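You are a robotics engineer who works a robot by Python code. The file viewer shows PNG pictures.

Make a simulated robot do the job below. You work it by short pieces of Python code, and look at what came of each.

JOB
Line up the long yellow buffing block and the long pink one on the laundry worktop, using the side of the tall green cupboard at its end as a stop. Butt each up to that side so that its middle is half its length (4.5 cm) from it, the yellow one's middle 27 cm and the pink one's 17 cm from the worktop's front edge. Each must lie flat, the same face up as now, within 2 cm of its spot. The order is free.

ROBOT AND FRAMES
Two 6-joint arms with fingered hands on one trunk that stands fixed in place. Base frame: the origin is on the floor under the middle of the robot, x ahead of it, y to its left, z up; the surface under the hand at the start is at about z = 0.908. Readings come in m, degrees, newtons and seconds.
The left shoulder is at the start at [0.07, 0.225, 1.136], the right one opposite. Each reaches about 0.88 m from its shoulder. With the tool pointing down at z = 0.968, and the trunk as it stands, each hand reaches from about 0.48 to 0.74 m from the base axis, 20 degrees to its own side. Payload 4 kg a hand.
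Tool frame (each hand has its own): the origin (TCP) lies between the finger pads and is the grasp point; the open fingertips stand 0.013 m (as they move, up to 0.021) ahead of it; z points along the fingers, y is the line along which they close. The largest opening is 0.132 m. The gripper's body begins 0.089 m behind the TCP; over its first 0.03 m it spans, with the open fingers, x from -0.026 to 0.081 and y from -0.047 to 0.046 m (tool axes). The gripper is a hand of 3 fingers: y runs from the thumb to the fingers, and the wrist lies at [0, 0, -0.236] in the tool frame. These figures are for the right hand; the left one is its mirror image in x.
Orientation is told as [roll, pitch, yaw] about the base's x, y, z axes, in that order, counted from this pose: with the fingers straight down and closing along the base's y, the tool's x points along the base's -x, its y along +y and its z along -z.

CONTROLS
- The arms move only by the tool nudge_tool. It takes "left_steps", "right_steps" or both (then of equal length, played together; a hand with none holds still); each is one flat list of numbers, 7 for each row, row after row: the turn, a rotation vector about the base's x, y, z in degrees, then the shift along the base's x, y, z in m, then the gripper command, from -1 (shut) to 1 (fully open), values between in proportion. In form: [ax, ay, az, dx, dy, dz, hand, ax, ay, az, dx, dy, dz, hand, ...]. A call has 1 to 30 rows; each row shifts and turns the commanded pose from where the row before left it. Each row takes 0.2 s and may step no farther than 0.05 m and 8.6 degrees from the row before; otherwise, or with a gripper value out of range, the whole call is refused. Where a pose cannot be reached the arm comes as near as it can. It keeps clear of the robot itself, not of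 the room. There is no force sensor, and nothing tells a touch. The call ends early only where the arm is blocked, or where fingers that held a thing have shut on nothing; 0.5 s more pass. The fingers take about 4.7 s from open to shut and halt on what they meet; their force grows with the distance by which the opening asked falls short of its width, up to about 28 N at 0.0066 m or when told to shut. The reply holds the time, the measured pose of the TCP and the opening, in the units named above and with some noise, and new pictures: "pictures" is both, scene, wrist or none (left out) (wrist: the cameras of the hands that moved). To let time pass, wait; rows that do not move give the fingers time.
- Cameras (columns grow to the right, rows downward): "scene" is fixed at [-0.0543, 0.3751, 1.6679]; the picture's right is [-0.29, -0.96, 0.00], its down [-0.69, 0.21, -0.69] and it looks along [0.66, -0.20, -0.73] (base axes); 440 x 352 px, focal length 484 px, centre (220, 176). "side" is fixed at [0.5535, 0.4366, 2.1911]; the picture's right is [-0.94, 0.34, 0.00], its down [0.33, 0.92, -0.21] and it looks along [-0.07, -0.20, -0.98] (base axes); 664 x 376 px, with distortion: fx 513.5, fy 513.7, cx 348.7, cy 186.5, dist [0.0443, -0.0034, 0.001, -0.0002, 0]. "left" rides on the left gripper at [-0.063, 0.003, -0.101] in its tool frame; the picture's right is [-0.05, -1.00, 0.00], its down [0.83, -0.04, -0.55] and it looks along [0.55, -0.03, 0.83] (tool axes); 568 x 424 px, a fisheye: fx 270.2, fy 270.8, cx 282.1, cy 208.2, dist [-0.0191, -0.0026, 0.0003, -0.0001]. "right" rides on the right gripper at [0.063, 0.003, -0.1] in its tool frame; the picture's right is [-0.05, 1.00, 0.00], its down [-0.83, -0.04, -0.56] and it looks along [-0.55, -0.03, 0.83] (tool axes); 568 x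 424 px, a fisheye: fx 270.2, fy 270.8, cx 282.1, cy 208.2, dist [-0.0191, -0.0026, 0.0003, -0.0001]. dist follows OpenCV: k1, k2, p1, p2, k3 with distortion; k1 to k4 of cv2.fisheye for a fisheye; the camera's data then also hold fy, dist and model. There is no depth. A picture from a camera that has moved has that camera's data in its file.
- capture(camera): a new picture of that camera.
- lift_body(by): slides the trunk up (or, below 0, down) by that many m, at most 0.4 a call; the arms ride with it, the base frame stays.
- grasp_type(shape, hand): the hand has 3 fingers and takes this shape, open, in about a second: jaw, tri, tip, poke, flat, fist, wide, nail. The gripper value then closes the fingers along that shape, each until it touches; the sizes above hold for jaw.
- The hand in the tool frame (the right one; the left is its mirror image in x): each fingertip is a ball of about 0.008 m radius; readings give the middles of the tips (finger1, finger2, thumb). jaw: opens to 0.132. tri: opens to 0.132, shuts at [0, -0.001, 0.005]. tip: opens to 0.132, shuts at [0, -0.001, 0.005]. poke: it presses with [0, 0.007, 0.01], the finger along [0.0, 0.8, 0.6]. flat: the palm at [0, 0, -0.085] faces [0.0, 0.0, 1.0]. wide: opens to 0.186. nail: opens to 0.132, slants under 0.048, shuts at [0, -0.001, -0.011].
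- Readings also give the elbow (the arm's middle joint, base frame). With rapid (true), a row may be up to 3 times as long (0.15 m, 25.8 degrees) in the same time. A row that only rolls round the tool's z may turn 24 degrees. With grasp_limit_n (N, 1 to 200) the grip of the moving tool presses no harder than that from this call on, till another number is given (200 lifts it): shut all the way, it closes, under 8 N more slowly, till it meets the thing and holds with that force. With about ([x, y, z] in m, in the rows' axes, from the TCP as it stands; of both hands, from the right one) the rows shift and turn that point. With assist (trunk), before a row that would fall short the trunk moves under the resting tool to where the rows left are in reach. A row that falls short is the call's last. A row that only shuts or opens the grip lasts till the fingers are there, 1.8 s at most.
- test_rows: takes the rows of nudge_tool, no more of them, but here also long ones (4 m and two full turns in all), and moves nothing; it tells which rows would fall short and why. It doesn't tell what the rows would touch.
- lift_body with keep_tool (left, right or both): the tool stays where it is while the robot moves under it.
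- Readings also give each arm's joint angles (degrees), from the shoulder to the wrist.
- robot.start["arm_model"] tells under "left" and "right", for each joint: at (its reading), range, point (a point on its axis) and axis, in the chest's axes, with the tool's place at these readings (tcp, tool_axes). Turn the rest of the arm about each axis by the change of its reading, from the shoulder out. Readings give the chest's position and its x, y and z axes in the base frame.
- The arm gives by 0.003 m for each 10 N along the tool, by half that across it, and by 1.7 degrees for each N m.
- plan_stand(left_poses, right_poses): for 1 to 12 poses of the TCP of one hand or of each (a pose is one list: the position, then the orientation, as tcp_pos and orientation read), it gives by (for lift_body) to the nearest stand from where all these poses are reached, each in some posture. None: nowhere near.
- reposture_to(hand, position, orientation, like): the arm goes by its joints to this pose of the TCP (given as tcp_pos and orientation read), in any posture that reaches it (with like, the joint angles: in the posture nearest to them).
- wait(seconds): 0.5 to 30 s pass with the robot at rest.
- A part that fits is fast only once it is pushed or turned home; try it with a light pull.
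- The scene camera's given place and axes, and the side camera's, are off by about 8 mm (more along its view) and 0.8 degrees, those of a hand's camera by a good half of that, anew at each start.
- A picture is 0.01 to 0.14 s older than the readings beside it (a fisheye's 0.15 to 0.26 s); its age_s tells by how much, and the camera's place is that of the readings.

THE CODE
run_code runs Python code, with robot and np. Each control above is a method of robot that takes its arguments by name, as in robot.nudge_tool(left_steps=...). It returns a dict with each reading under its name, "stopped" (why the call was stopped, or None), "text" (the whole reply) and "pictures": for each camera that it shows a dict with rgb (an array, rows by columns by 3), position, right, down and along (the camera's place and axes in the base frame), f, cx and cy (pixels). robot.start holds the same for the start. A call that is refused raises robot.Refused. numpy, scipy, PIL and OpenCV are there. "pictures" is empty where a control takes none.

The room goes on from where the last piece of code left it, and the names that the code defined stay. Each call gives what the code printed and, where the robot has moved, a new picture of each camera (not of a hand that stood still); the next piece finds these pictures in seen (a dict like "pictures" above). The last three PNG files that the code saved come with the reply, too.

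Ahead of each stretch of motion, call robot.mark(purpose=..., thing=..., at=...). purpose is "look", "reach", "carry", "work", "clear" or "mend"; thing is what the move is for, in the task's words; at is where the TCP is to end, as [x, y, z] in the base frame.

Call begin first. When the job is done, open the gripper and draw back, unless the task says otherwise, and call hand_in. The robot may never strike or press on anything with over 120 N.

Request:
begin()

```text
The code runs in /workdir/runs/start0.
time: 0.0
left_tcp_pos: [0.5465, 0.2244, 1.1105]
left_orientation: [0.0, 0.0, 0.0]
left_grip_width: 0.1319
left_shape: jaw
left_fingertips: [[-0.0116, 0.0736, 0.0052], [0.0124, 0.074, 0.0046], [-0.001, -0.0754, 0.0034]]
left_joint angles: [159.7, 0.0, 0.0, 87.8, 0.0, -70.8, 90.0]
left_elbow: [0.2124, 0.2238, 1.428]
right_tcp_pos: [0.5329, -0.109, 1.1104]
right_orientation: [-0.1, 0.0, -0.4]
right_grip_width: 0.132
right_shape: jaw
right_fingertips: [[0.0124, 0.0739, 0.0053], [-0.0129, 0.074, 0.0049], [0.0001, -0.0745, 0.0029]]
right_joint angles: [161.9, -18.5, 0.0, 87.6, 18.2, -73.0, -88.8]
right_elbow: [0.1945, -0.1228, 1.4176]
trunk travel left (down, up): [-0.669, 0.171]
chest position: [0.0223, 0.0005, 1.1342]
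chest axes: [[0.9998, 0.0, -0.0191], [0.0, 1.0, 0.0], [0.0191, 0.0, 0.9998]]
at 0 s; pictures: scene, right, left, side
```

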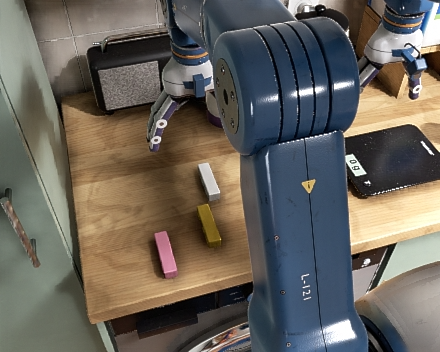

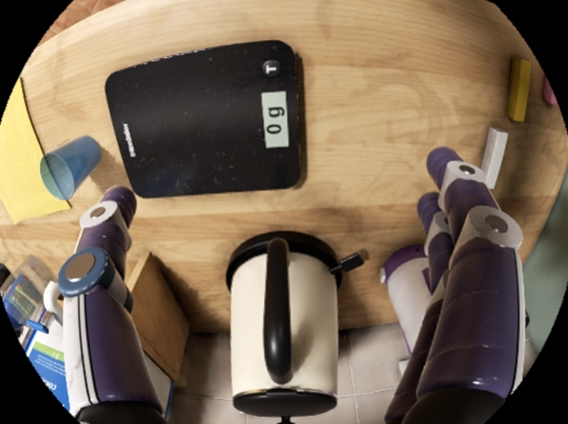

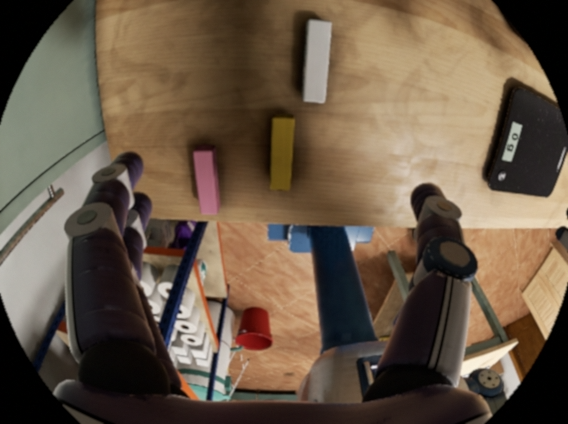

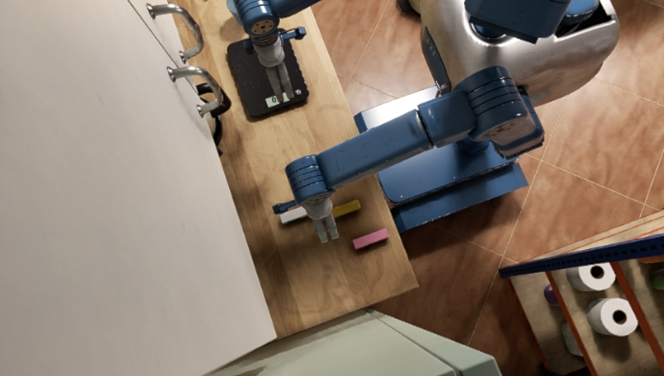

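```python
from PIL import Image
import cv2
S=robot.start
print(S.keys())
for k,p in S['pictures'].items():
    print(k,{a:(b if a!='rgb' else b.shape) for a,b in p.items()})
print(S['arm_model']['left'])
def save(p,name,s=3,box=None):
    im=Image.fromarray(p['rgb'])
    if box: im=im.crop(box)
    im=im.resize((im.width*s,im.height*s),Image.BICUBIC); im.save(name)
save(S['pictures']['scene'],'scene.png',3)
save(S['pictures']['side'],'side.png',2)
save(S['pictures']['left'],'left.png',2)
```

```text
dict_keys(['stopped', 'text', 'time', 'left_tcp_pos', 'left_orientation', 'left_grip_width', 'left_shape', 'left_fingertips', 'left_joint angles', 'left_elbow', 'right_tcp_pos', 'right_orientation', 'right_grip_width', 'right_shape', 'right_fingertips', 'right_joint angles', 'right_elbow', 'trunk travel left (down, up)', 'chest position', 'chest axes', 'pictures', 'arm_model'])
scene {'position': array([-0.0543,  0.3751,  1.6679]), 'right': array([-0.2883, -0.9575,  0.    ]), 'down': array([-0.6943,  0.2091, -0.6886]), 'along': array([ 0.6594, -0.1985, -0.7251]), 'f': 483.6, 'cx': 220.0, 'cy': 176.0, 'age_s': 0.088, 'rgb': (352, 440, 3)}
right {'position': array([ 0.4708, -0.1056,  1.2126]), 'right': array([ 0.0574,  0.9983, -0.0022]), 'down': array([ 0.8298, -0.0466,  0.5561]), 'along': array([ 0.555 , -0.0337, -0.8311]), 'f': 270.2, 'cx': 282.1, 'cy': 208.2, 'fy': 270.8, 'dist': array([-0.0191, -0.0026,  0.0003, -0.0001]), 'model': 'fisheye', 'age_s': 0.234, 'rgb': (424, 568, 3)}
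left {'position': array([0.6098, 0.2289, 1.2115]), 'right': array([ 5.160e-02, -9.987e-01, -9.000e-04]), 'down': array([-0.8295, -0.0433,  0.5568]), 'along': array([-0.5562, -0.028 , -0.8306]), 'f': 270.2, 'cx': 282.1, 'cy': 208.2, 'fy': 270.8, 'dist': array([-0.0191, -0.0026,  0.0003, -0.0001]), 'model': 'fisheye', 'age_s': 0.183, 'rgb': (424, 568, 3)}
side {'position': array([0.5535, 0.4366, 2.1911]), 'right': array([-0.9407,  0.3394,  0.    ]), 'down': array([ 0.3319,  0.92  , -0.2086]), 'along': array([-0.0708, -0.1962, -0.978 ]), 'f': 513.5, 'cx': 348.7, 'cy': 186.5, 'fy': 513.7, 'dist': array([ 0.0443, -0.0034,  0.001 , -0.0002,  0.    ]), 'model': 'radial', 'age_s': 0.063, 'rgb': (376, 664, 3)}
{'at': [159.68, 0.0, 0.0, 87.83, -0.01, -70.83, 90.0], 'range': [[-66.0, 170.0], [-23.0, 147.0], [0.0, 0.0], [2.0, 144.0], [-164.0, 164.0], [-115.0, 115.0], [-172.0, 172.0]], 'point': [[0.0483, 0.155, 0.0014], [0.0483, 0.225, 0.0014], [0.0802, 0.225, 0.0927], [0.1828, 0.225, 0.2961], [0.2888, 0.225, 0.2949], [0.4951, 0.225, 0.2316], [0.4971, 0.225, 0.1766]], 'axis': [[0.0, -1.0, 0.0], [-0.9442, 0.0, 0.3293], [0.0, 0.0, 0.0], [0.0, 1.0, 0.0], [-0.956, 0.0, 0.2934], [0.0, -1.0, -0.0001], [-0.0368, -0.0001, 0.9993]], 'slides': [False, False, False, False, False, False, False], 'tcp': [0.5038, 0.225, -0.0046], 'tool_axes': [[-0.9993, 0.0, -0.0368], [0.0, 1.0, 0.0001], [0.0368, 0.0001, -0.9993]]}
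at 0 s; pictures: scene.png, side.png, left.png
```

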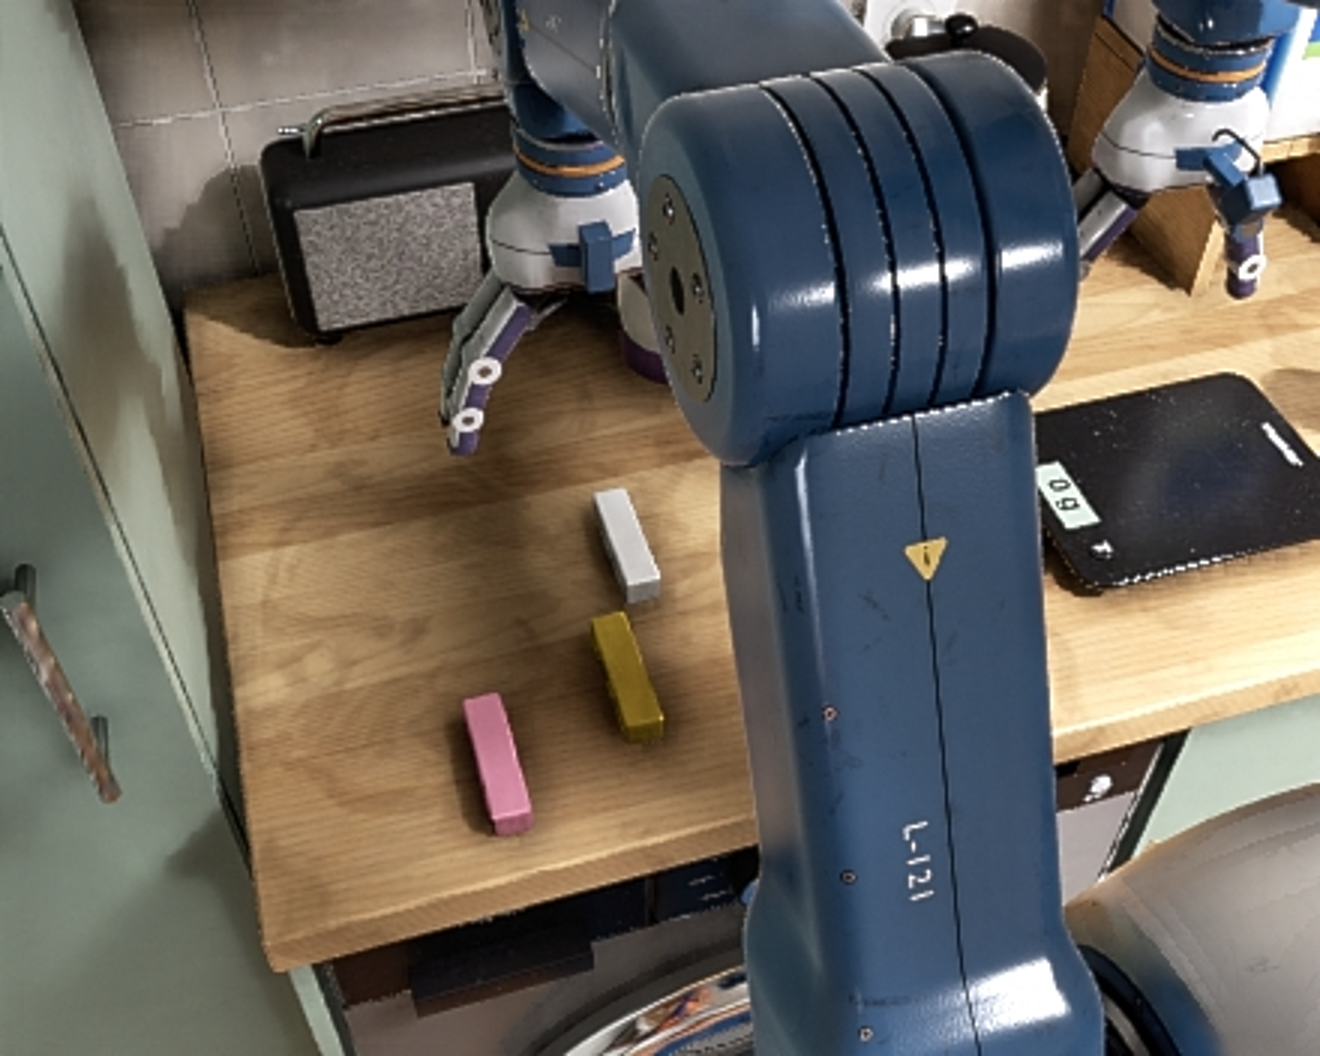

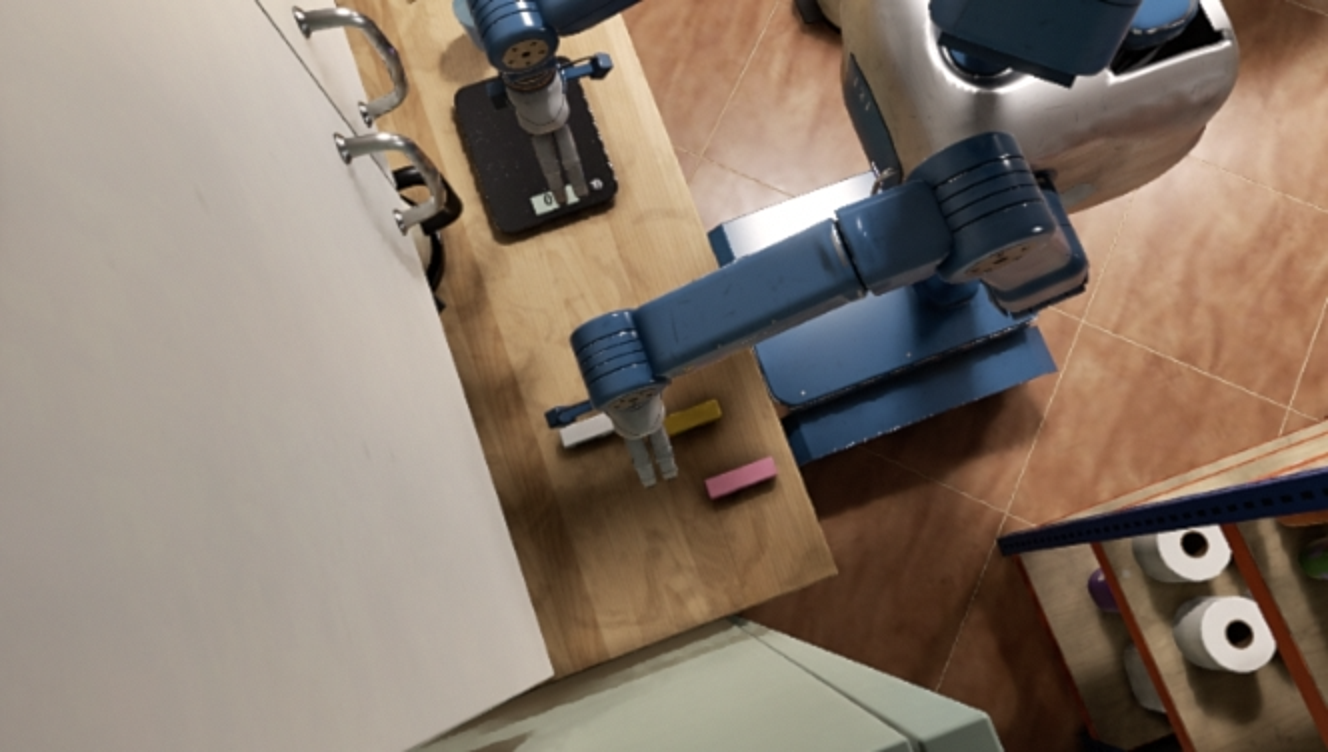

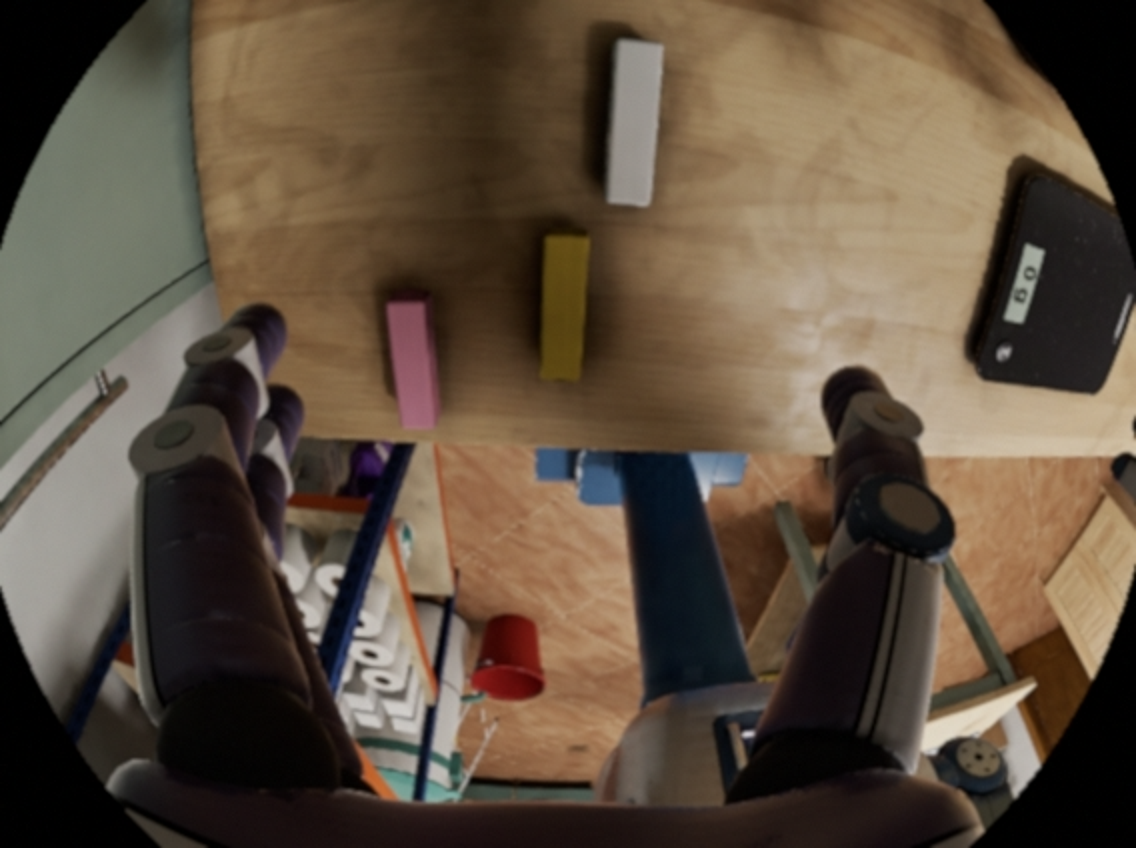

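```python
def Kof(p): return np.array([[p['f'],0,p['cx']],[0,p.get('fy',p['f']),p['cy']],[0,0,1.]])
def Rof(p): return np.array([p['right'],p['down'],p['along']],float)
def ray(p,uv):
    uv=np.array(uv,float).reshape(-1,1,2); m=p.get('model')
    if m=='fisheye': n=cv2.fisheye.undistortPoints(uv,Kof(p),np.array(p['dist'],float))
    elif m=='radial': n=cv2.undistortPoints(uv,Kof(p),np.array(p['dist'],float))
    else: n=cv2.undistortPoints(uv,Kof(p),None)
    n=n.reshape(-1,2); d=np.c_[n,np.ones(len(n))]@Rof(p)
    return d/np.linalg.norm(d,axis=1)[:,None]
def onz(p,uv,z):
    d=ray(p,uv); o=np.array(p['position']); t=(z-o[2])/d[:,2]
    return o+d*t[:,None]
def proj(p,P):
    P=np.array(P,float).reshape(-1,3); c=(P-np.array(p['position']))@Rof(p).T; m=p.get('model')
    if m=='fisheye':
        r=np.hypot(c[:,0],c[:,1]); th=np.arctan2(r,c[:,2]); k=p['dist']
        td=th*(1+k[0]*th**2+k[1]*th**4+k[2]*th**6+k[3]*th**8)
        return np.c_[p['cx']+p['f']*td*c[:,0]/np.maximum(r,1e-9), p['cy']+p['fy']*td*c[:,1]/np.maximum(r,1e-9)]
    dist=np.array(p['dist'],float) if m=='radial' else None
    return cv2.projectPoints(c.reshape(-1,1,3),np.zeros(3),np.zeros(3),Kof(p),dist)[0].reshape(-1,2)
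def tri(obs):
    A=np.zeros((3,3));b=np.zeros(3)
    for p,uv in obs:
        d=ray(p,uv)[0];M=np.eye(3)-np.outer(d,d);A+=M;b+=M@np.array(p['position'])
    X=np.linalg.solve(A,b)
    return X,[np.round(proj(p,X)[0]-np.array(uv),1) for p,uv in obs]
def ortho(p,z,x0=0.25,x1=0.85,y0=0.05,y1=0.65,res=0.0006):
    xs=np.arange(x1,x0,-res); ys=np.arange(y1,y0,-res)
    X,Y=np.meshgrid(xs,ys,indexing='ij')
    uv=proj(p,np.c_[X.ravel(),Y.ravel(),np.full(X.size,z)]).reshape(X.shape+(2,)).astype(np.float32)
    im=cv2.remap(p['rgb'],uv[...,0],uv[...,1],cv2.INTER_CUBIC)
    im=np.ascontiguousarray(im)
    for x in np.arange(np.ceil(x0*20)/20,x1,0.05):
        r=int(round((x1-x)/res)); cv2.line(im,(0,r),(im.shape[1],r),(0,255,255),1); cv2.putText(im,'%.2f'%x,(2,r-2),0,0.45,(255,255,255),1)
    for y in np.arange(np.ceil(y0*20)/20,y1,0.05):
        c=int(round((y1-y)/res)); cv2.line(im,(c,0),(c,im.shape[0]),(0,255,255),1); cv2.putText(im,'%.2f'%y,(c+2,12),0,0.45,(255,255,255),1)
    return im
P0=S['pictures']
for k in ['scene','side','left']:
    Image.fromarray(ortho(P0[k],0.908)).save('o_%s.png'%k)
```

```text
at 0 s; pictures: o_scene.png, o_side.png, o_left.png
```

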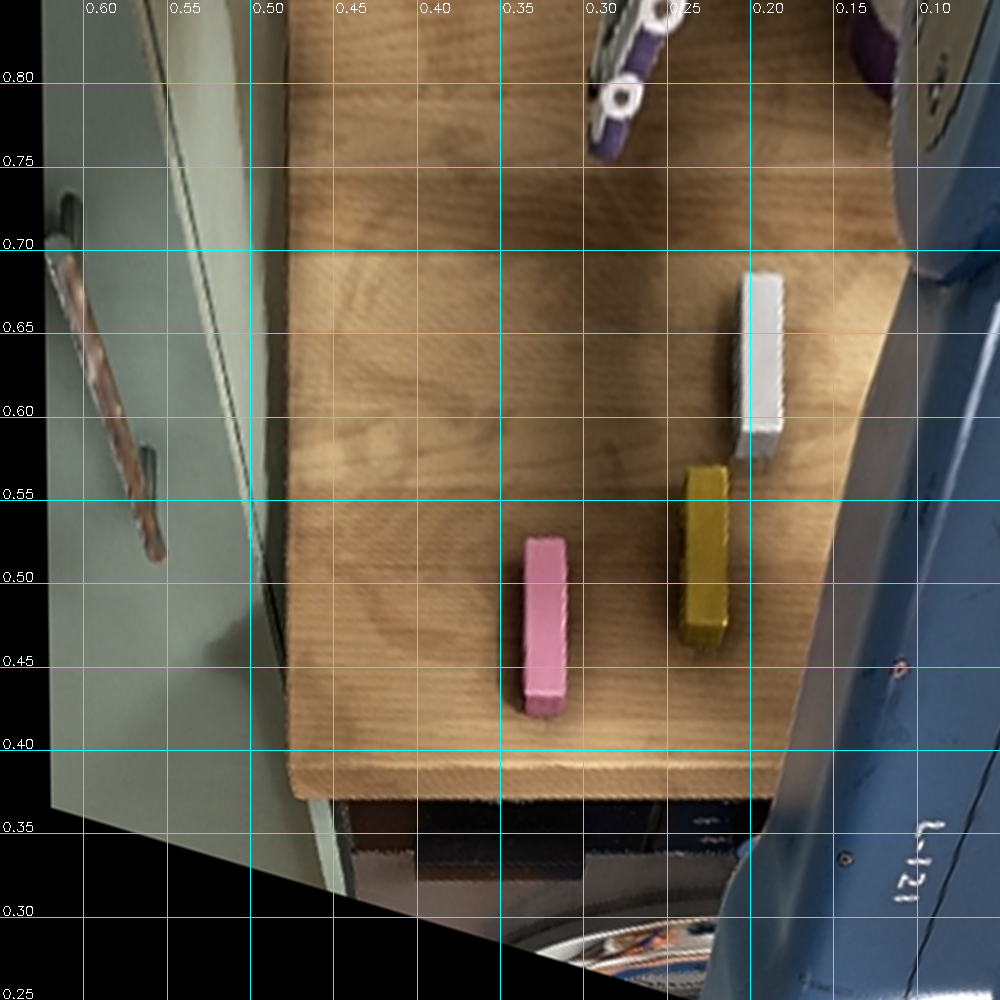

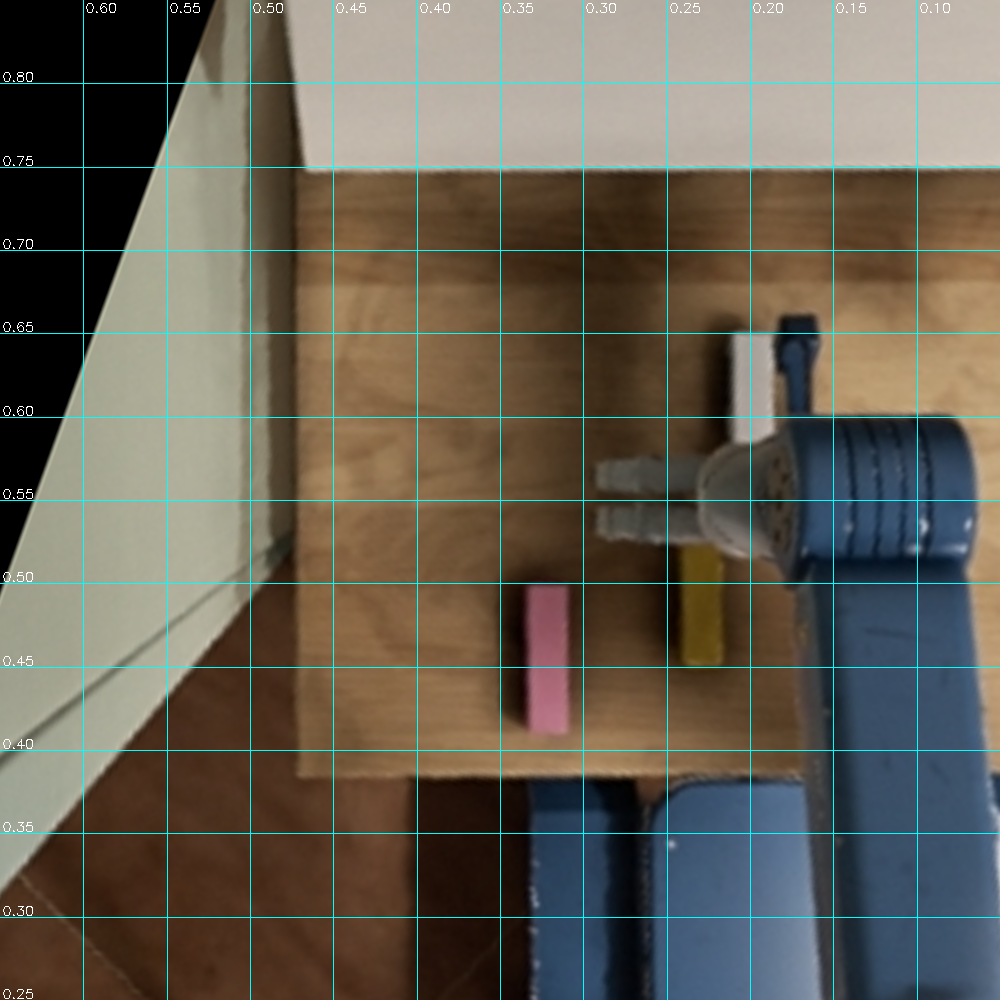

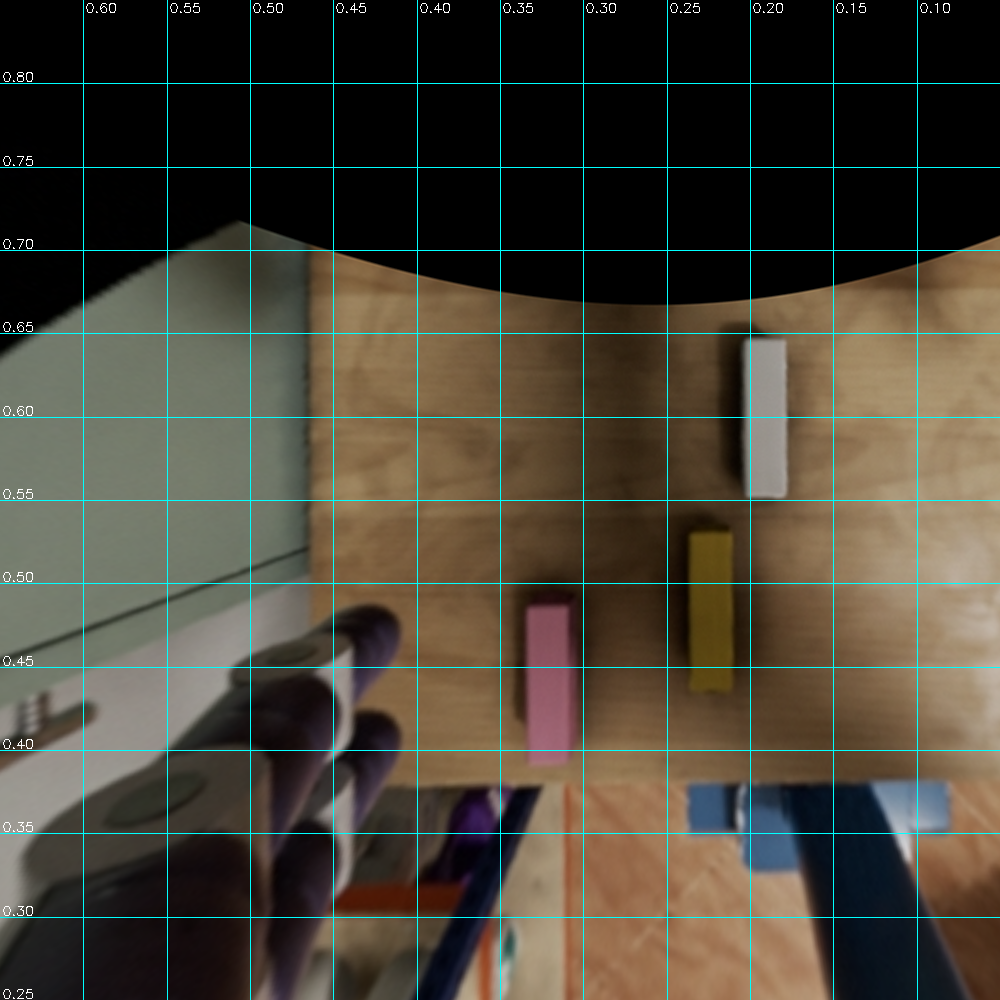

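```python
def crop(p,box,s,name,grid=10,gain=1.0):
    a=np.clip(p['rgb'].astype(float)*gain,0,255).astype(np.uint8)[box[1]:box[3],box[0]:box[2]]
    im=cv2.resize(a,None,fx=s,fy=s,interpolation=cv2.INTER_CUBIC)
    for u in range(-(-box[0]//grid)*grid,box[2],grid):
        c=int((u-box[0]+0.5)*s); cv2.line(im,(c,0),(c,8),(0,255,255),1); cv2.putText(im,str(u),(c-12,20),0,0.4,(0,255,255),1)
    for v in range(-(-box[1]//grid)*grid,box[3],grid):
        r=int((v-box[1]+0.5)*s); cv2.line(im,(0,r),(8,r),(0,255,255),1); cv2.putText(im,str(v),(10,r+4),0,0.4,(0,255,255),1)
    if name: Image.fromarray(im).save(name)
    return im
crop(P0['scene'],(140,155,240,290),8,'c1.png')
crop(P0['left'],(180,10,345,230),5,'c2.png',gain=1.4)
crop(P0['side'],(270,190,400,260),8,'c3.png',gain=1.2)
```

```text
at 0 s; pictures: c1.png, c2.png, c3.png
```

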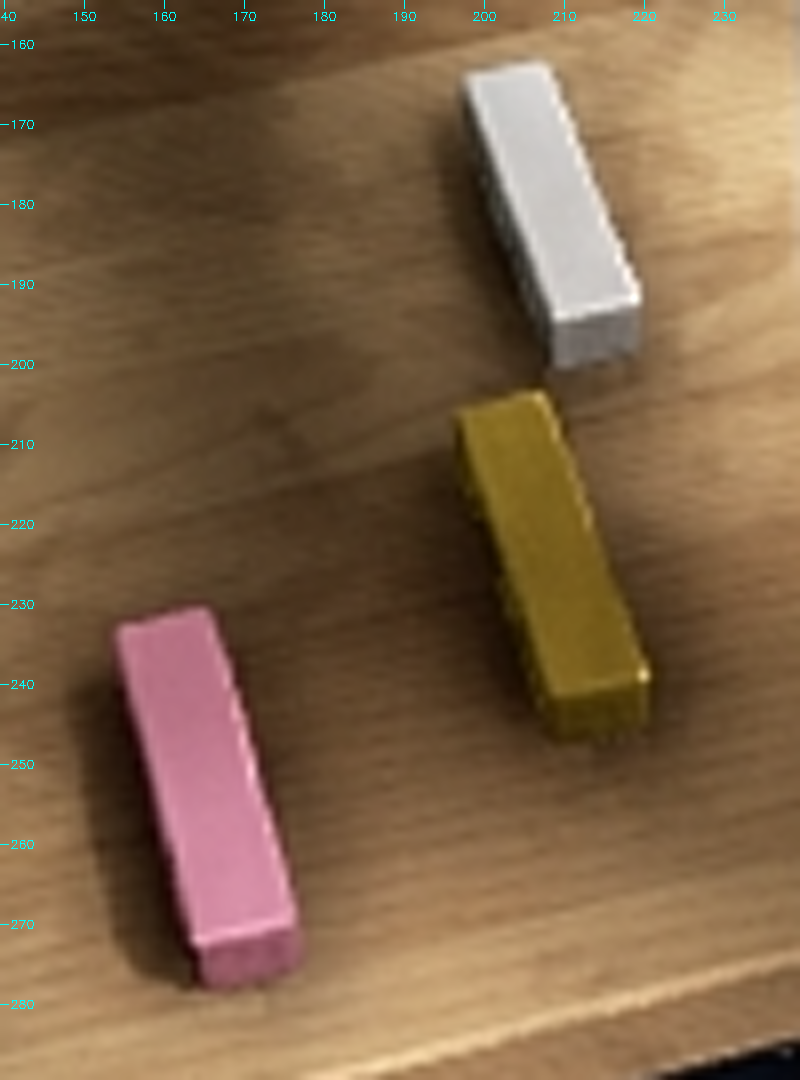

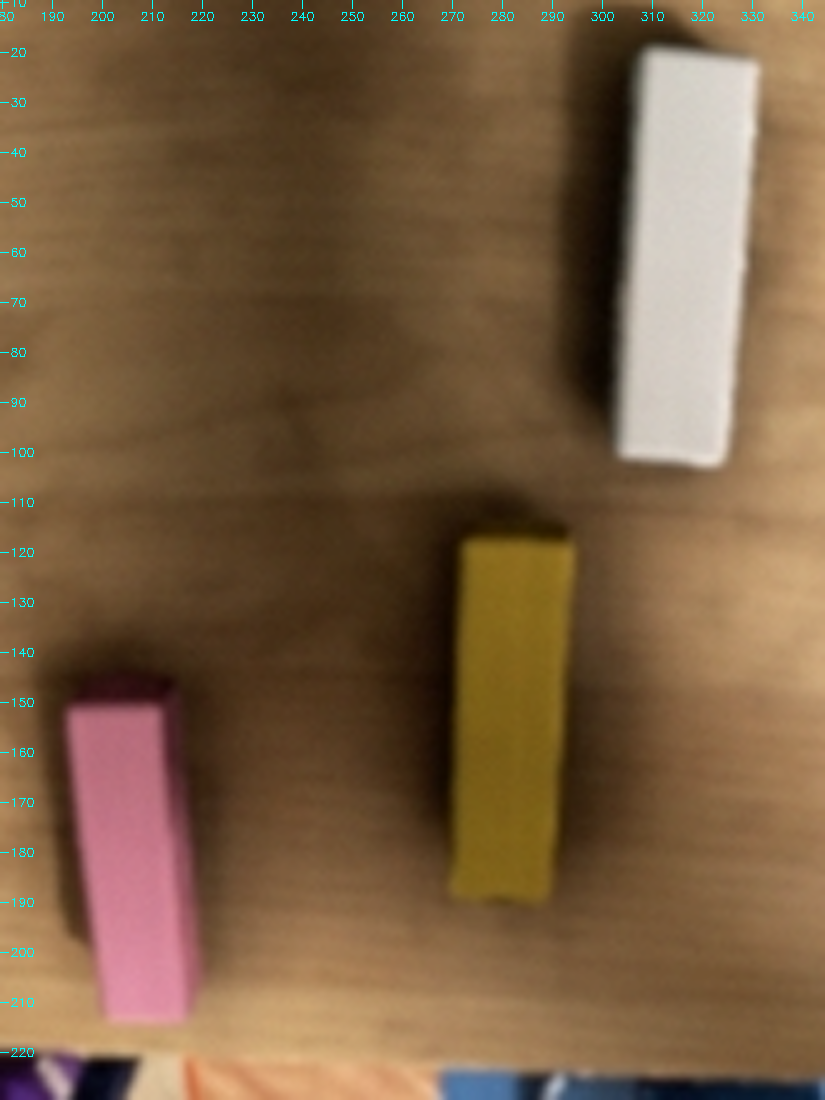

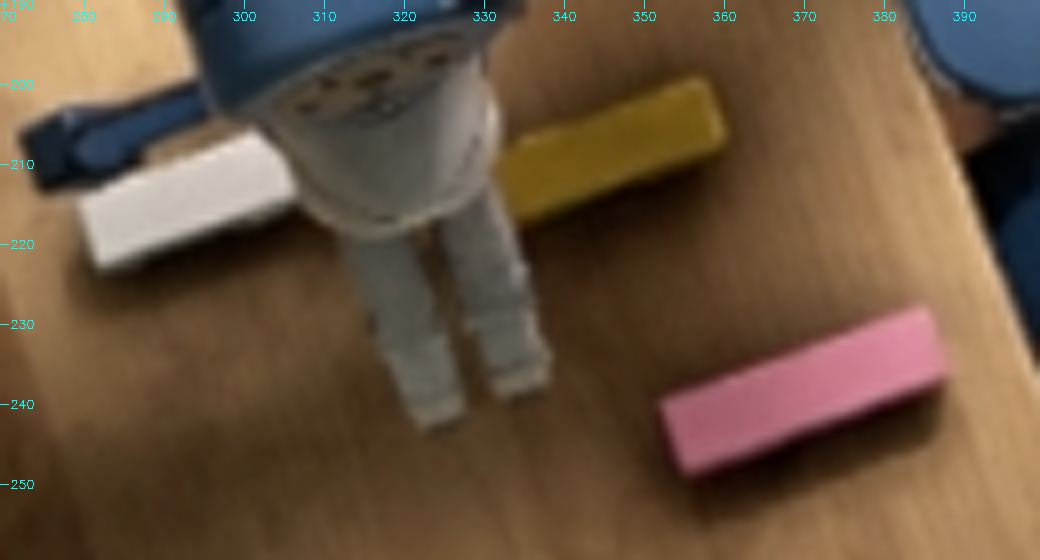

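```python
from scipy.optimize import least_squares
from scipy.spatial.transform import Rotation as Rot
def cv_(box,s): return lambda c,r:(box[0]+c/s-0.5,box[1]+r/s-0.5)
a=cv_((140,155),8); b=cv_((180,10),5); c=cv_((270,190),8)
# (picture key, block, (sx,sy,top), uv)
PICS={'scene0':('scene',P0['scene']),'side0':('side',P0['side']),'left0':('left',P0['left'])}
OBS=[]
def add(k,blk,lst,f):
    for s_,px in lst: OBS.append((k,blk,s_,f(*px)))
FL,FR,NR,NL=(1,1,1),(1,-1,1),(-1,-1,1),(-1,1,1)
add('scene0','w',[(FL,(463,73)),(FR,(549,60)),(NR,(642,300)),(NL,(553,318)),((-1,1,0),(555,370)),((-1,-1,0),(638,353))],a)
add('scene0','y',[(FL,(455,410)),(FR,(545,390)),(NR,(651,675)),(NL,(553,696)),((-1,1,0),(553,745)),((-1,-1,0),(648,725))],a)
add('scene0','p',[(FL,(115,626)),(FR,(210,605)),(NR,(298,921)),(NL,(194,944)),((-1,1,0),(202,992)),((-1,-1,0),(301,970))],a)
add('left0','w',[(FL,(641,45)),(FR,(760,59)),(NR,(725,468)),(NL,(615,460))],b)
add('left0','y',[(FL,(461,539)),(FR,(575,541)),(NR,(549,901)),(NL,(450,897))],b)
add('left0','p',[(FL,(66,705)),(FR,(163,704)),(NR,(188,1023)),(NL,(104,1022))],b)
add('side0','w',[(FL,(99,271)),(FR,(75,200))],c)
add('side0','y',[(NR,(703,74)),(NL,(729,144))],c)
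add('side0','p',[(FL,(685,478)),(FR,(659,401)),(NR,(925,304)),(NL,(951,378))],c)
# edge points picked from the ortho views
EDG=[]
def oe(k,kind,pts,z=0.908,x1=0.85,y1=0.65,res=0.0006):
    for cc,rr in pts: EDG.append((k,kind,proj(PICS[k][1],[x1-rr*res,y1-cc*res,z])[0]))
oe('scene0','L',[(289,100),(289,400),(288,740)]); oe('scene0','F',[(320,764),(550,764),(750,764)])
oe('side0','L',[(297,200),(297,500),(298,750)]); oe('side0','F',[(320,776),(560,777),(780,777)])
oe('left0','L',[(310,280),(310,450),(310,610)]); oe('left0','F',[(470,786),(650,783),(980,780)])
def corr(p,e):
    q=dict(p); R=Rof(p); R2=Rot.from_rotvec(e[3:]).as_matrix()@R
    q['position']=np.array(p['position'])+e[:3]@R; q['right'],q['down'],q['along']=R2
    return q
def corner(bp,dim,zt,s_):
    cs,sn=np.cos(bp[2]),np.sin(bp[2]); lx,ly=s_[0]*dim[0]/2,s_[1]*dim[1]/2
    return np.array([bp[0]+cs*lx-sn*ly,bp[1]+sn*lx+cs*ly,zt+dim[2]*s_[2]])
BL={'w':[0.6,0.195,0],'y':[0.49,0.225,0],'p':[0.455,0.318,0]}
def fit():
    names=list(BL)
    def un(x):
        E={k:x[6*i:6*i+6] for i,k in enumerate(['scene','side','left'])}
        return E,x[18:21],x[21],x[22],x[23],x[24],{n:x[25+3*i:28+3*i] for i,n in enumerate(names)}
    def res(x):
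        E,dim,zt,xf,yl,ang,B=un(x); r=[]
        C={k:corr(p,E[n]) for k,(n,p) in PICS.items()}
        for k,blk,s_,uv in OBS: r+=list((proj(C[k],corner(B[blk],dim,zt,s_))[0]-uv)/0.6)
        for k,kind,uv in EDG:
            X=onz(C[k],uv,zt)[0]
            r.append(((X[0]-xf)+ang*(X[1]-0.42) if kind=='F' else (X[1]-yl)-ang*(X[0]-0.6))/0.001)
        for n,(sp,sr) in {'scene':(.008,.8),'side':(.008,.8),'left':(.004,.45)}.items():
            r+=list(E[n][:3]/sp)+list(E[n][3:]/np.radians(sr))
        r+=[(zt-0.908)/0.002,(dim[0]-0.09)/0.001]
        return np.array(r)
    x0=np.r_[np.zeros(18),0.09,0.024,0.024,0.908,0.383,0.468,0,np.concatenate([BL[n] for n in names])]
    s=least_squares(res,x0,x_scale=0.01,loss='soft_l1')
    sd=np.sqrt(np.diag(np.linalg.inv(s.jac.T@s.jac)))
    E,dim,zt,xf,yl,ang,B=un(s.x)
    print('rms',np.sqrt(np.mean(s.fun**2)).round(2),'dim',dim.round(4),'zt %.4f xf %.4f yl %.4f ang %.2f'%(zt,xf,yl,np.degrees(ang)),'sd',sd[18:28].round(4))
    for n in B: print(n,B[n][:2].round(4),np.degrees(B[n][2]).round(1))
    for n in E: print(n,E[n][:3].round(4),np.degrees(E[n][3:]).round(2))
    return E,dim,zt,xf,yl,ang,B
E,dim,zt,xf,yl,ang,B=fit()
R0=np.diag([-1.,1,-1])
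def Rtool(o): return Rot.from_euler('xyz',o,degrees=True).as_matrix()@R0
tips=np.array(S['left_fingertips'])@Rtool(S['left_orientation']).T+S['left_tcp_pos']
im=cv2.resize(np.clip(P0['left']['rgb']*1.5,0,255).astype(np.uint8),None,fx=2,fy=2,interpolation=cv2.INTER_CUBIC)
for pp,col in [(P0['left'],(255,0,0)),(corr(P0['left'],E['left']),(0,255,0))]:
    for t in tips:
        u=proj(pp,t)[0]; rr=0.008/np.linalg.norm(t-pp['position'])*270*2
        cv2.circle(im,(int(u[0]*2+1),int(u[1]*2+1)),int(rr),col,1)
Image.fromarray(im).save('t.png')
```

```text
rms 0.51 dim [0.0893 0.0235 0.0206] zt 0.9077 xf 0.3779 yl 0.4661 ang -0.01 sd [0.0007 0.0004 0.0008 0.0019 0.0046 0.0049 0.0071 0.0042 0.0045 0.0091]
w [0.6    0.1943] 0.1
y [0.4911 0.2253] 0.0
p [0.4504 0.3173] -0.2
scene [0.0056 0.0034 0.0122] [ 0.61 -0.18  0.25]
side [ 0.002  -0.0032 -0.0074] [-0.24 -0.05 -0.09]
left [-0.0016  0.0005 -0.0016] [ 0.08 -0.   -0.28]
at 0 s; pictures: t.png
```

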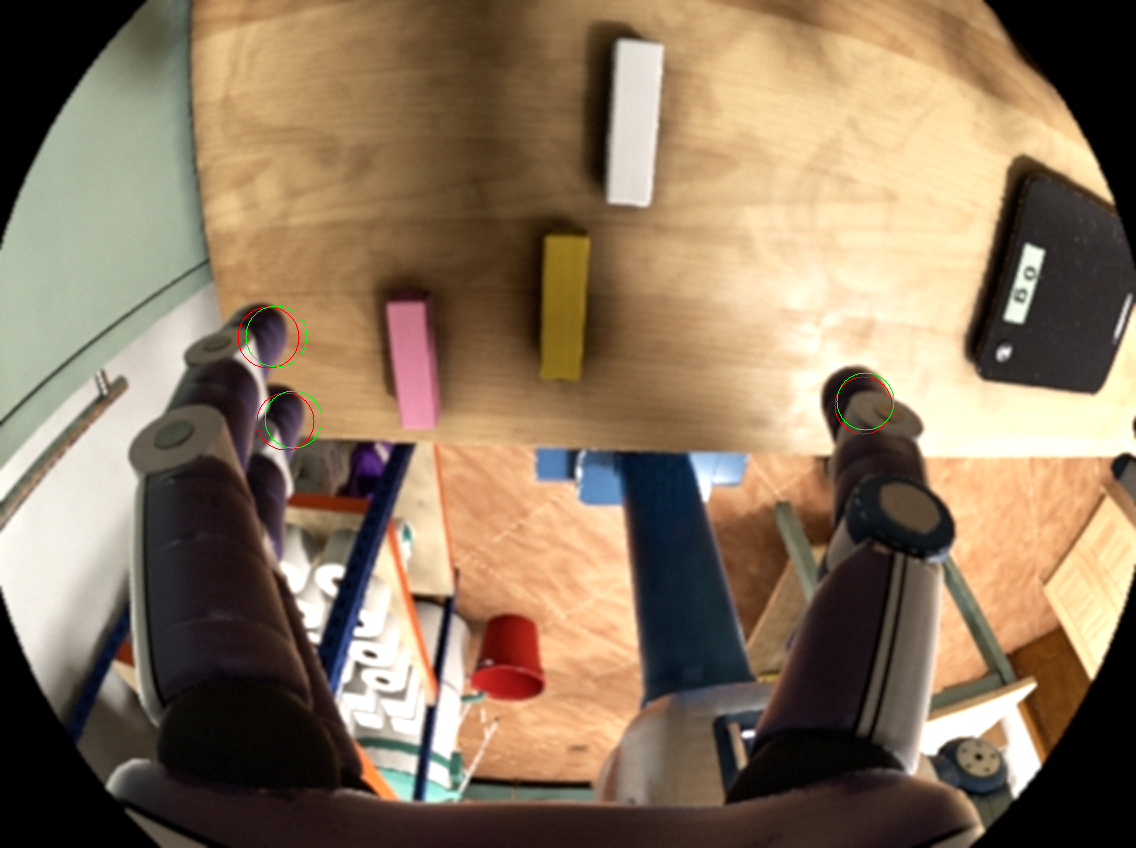

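```python
FIX=[]  # (picture key, 3D point, uv, sigma)
tn=np.array([[-0.012,0.074,0.005],[0.012,0.074,0.005],[0,-0.075,0.004]])@Rtool(S['left_orientation']).T+S['left_tcp_pos']
for t,uv in zip(tn,[(258,333),(278,413),(852,396)]): FIX.append(('left0',t,np.array(uv)/2-0.5,1.5))
def fit():
    names=list(BL)
    def un(x):
        E={k:x[6*i:6*i+6] for i,k in enumerate(['scene','side','left'])}
        return E,x[18:21],x[21],x[22],x[23],x[24],{n:x[25+3*i:28+3*i] for i,n in enumerate(names)}
    def res(x):
        E,dim,zt,xf,yl,ang,B=un(x); r=[]
        C={k:corr(p,E[n]) for k,(n,p) in PICS.items()}
        for k,blk,s_,uv in OBS: r+=list((proj(C[k],corner(B[blk],dim,zt,s_))[0]-uv)/SIG.get(k,0.6))
        for k,X,uv,sg in FIX: r+=list((proj(C[k],X)[0]-uv)/sg)
        for k,kind,uv in EDG:
            X=onz(C[k],uv,zt)[0]
            r.append(((X[0]-xf)+ang*(X[1]-0.42) if kind=='F' else (X[1]-yl)-ang*(X[0]-0.6))/0.001)
        for n,(sp,sr) in {'scene':(.008,.8),'side':(.008,.8),'left':(.004,.45)}.items():
            r+=list(E[n][:3]/sp)+list(E[n][3:]/np.radians(sr))
        r+=[(zt-0.908)/0.002,(dim[0]-0.09)/0.001]
        return np.array(r)
    x0=np.r_[np.zeros(18),0.09,0.024,0.024,0.908,0.383,0.468,0,np.concatenate([BL[n] for n in names])]
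    s=least_squares(res,x0,x_scale=0.01,loss='soft_l1')
    sd=np.sqrt(np.diag(np.linalg.inv(s.jac.T@s.jac)))
    E,dim,zt,xf,yl,ang,B=un(s.x)
    print('rms',np.sqrt(np.mean(s.fun**2)).round(2),'dim',dim.round(4),'zt %.4f xf %.4f yl %.4f ang %.2f'%(zt,xf,yl,np.degrees(ang)),'sd',sd[18:28].round(4))
    for n in B: print(n,B[n][:2].round(4),np.degrees(B[n][2]).round(1))
    for n in E: print(n,E[n][:3].round(4),np.degrees(E[n][3:]).round(2))
    return E,dim,zt,xf,yl,ang,B
SIG={}
E,dim,zt,xf,yl,ang,B=fit()
def RO(o): return Rot.from_euler('xyz',o,degrees=True)
cmd={'p':np.array(S['left_tcp_pos']),'R':RO(S['left_orientation'])}
def rows_from(poses,start=None):
    p,R=(cmd['p'],cmd['R']) if start is None else start
    out=[]
    for q,Q,g in poses:
        out+=list((Q*R.inv()).as_rotvec(degrees=True))+list(np.array(q)-p)+[g]; p,R=np.array(q),Q
    return [float(v) for v in out]
T=12
seq=[([0.498,0.223,0.98],RO([0,T,0]),0),([0.498,0.223,0.928],RO([0,T,0]),0),([0.5,0.23,0.98],RO([0,T,0]),0),([0.648,0.39,0.96],RO([0,T,-90]),0),([0.648,0.415,0.928],RO([0,T,-90]),0),([0.648,0.40,0.99],RO([0,T,-90]),0),([0.457,0.316,0.98],RO([0,T,0]),0),([0.457,0.316,0.928],RO([0,T,0]),0),([0.548,0.39,0.96],RO([0,T,-90]),0),([0.548,0.415,0.928],RO([0,T,-90]),0),([0.548,0.33,1.06],RO([0,T,-90]),0)]
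print(robot.test_rows(left_steps=rows_from(seq))['text'])
```

```text
rms 0.52 dim [0.0893 0.0235 0.0206] zt 0.9074 xf 0.3770 yl 0.4610 ang -0.19 sd [0.0006 0.0004 0.0008 0.0017 0.0021 0.002  0.0061 0.0012 0.0011 0.0083]
w [0.5981 0.1896] -0.1
y [0.4893 0.2209] -0.1
p [0.449 0.313] -0.4
scene [0.0076 0.004  0.0131] [ 0.61 -0.36  0.15]
side [ 0.0019 -0.0038 -0.0052] [-0.42 -0.06 -0.26]
left [ 0.0025  0.0018 -0.0002] [ 0.1   0.02 -0.47]
every row is in reach
left fingertips at the last pose, as now bent (base frame): [[0.62, 0.32, 1.053], [0.62, 0.343, 1.058], [0.471, 0.331, 1.056]]
at 0 s; pictures: scene, side
```

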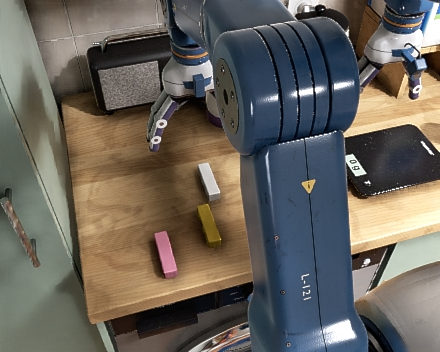

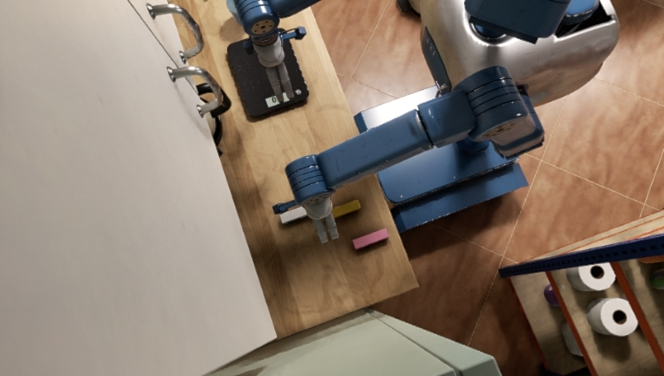

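```python
from scipy.spatial.transform import Slerp
def sm(t): return t*t*(3-2*t)
def bez(P,t):
    P=[np.array(p,float) for p in P]
    while len(P)>1: P=[(1-t)*a+t*b for a,b in zip(P[:-1],P[1:])]
    return P[0]
def path(ctrl,o,g,n,rot=(0,1)):
    Q=RO(o); sl=Slerp([0,1],Rot.concatenate([cmd['R'],Q])); out=[]
    for i in range(1,n+1):
        t=i/n; tr=np.clip((t-rot[0])/(rot[1]-rot[0]),0,1)
        out.append((bez([cmd['p']]+list(ctrl),sm(t)),sl(sm(tr)),g))
    return out
def go(poses,**kw):
    r=robot.nudge_tool(left_steps=rows_from(poses),**kw)
    cmd['p'],cmd['R']=np.array(poses[-1][0]),poses[-1][1]
    print('stopped',r['stopped'])
    for k in ['time','left_tcp_pos','left_orientation','left_grip_width','left_fingertips','left_joint angles','left_elbow']: print(' ',k,r[k])
    return r
GO=-0.17
tgt=[0.496,0.2215,0.968]
robot.mark(purpose='reach',thing='long yellow buffing block',at=[0.495,0.2215,0.929])
r=go(path([[0.50,0.2215,1.04],tgt],[0,T,0],GO,12))
```

```text
stopped None
  time 3.6
  left_tcp_pos [0.493, 0.2228, 0.9672]
  left_orientation [0.3, 12.0, 0.1]
  left_grip_width 0.054
  left_fingertips [[-0.0119, 0.0344, 0.005], [0.0122, 0.0357, 0.0052], [0.0001, -0.0359, 0.0032]]
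  left_joint angles [148.9, -0.6, 0.0, 100.4, 0.5, -59.4, 90.0]
  left_elbow [0.2598, 0.2233, 1.3964]
at 4 s; pictures: scene, left, side
```

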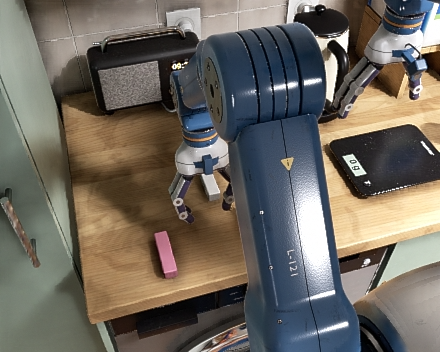

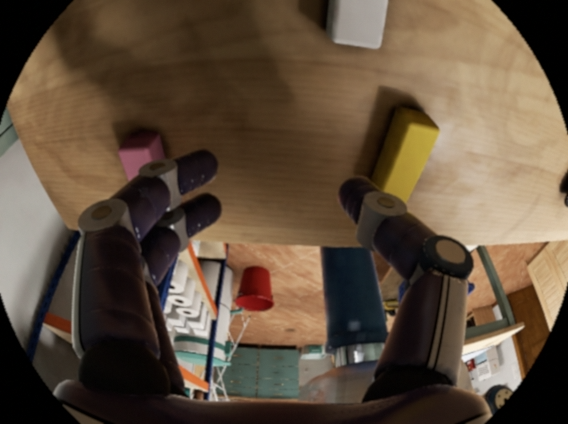

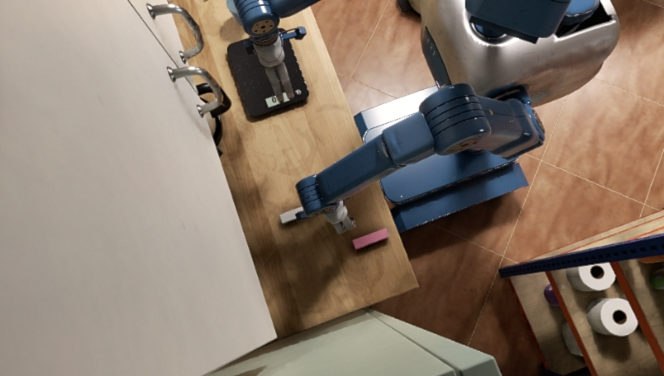

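```python
P1=dict(seen)
rc=robot.capture(camera='left'); print(rc['text']); L1=rc['pictures']['left']
print(L1['position'],P1['left']['position'])
crop(L1,(310,0,460,220),5,'c1.png',gain=1.4)
crop(P1['left'],(310,0,460,220),5,'c2.png',gain=1.4)
Image.fromarray(ortho(corr(L1,E['left']),0.928,0.33,0.63,0.07,0.37,0.0003)).save('c3.png')
```

```text
taken
[0.5766 0.2256 1.0511] [0.5766 0.2256 1.0511]
at 4 s; pictures: c1.png, c2.png, c3.png
```

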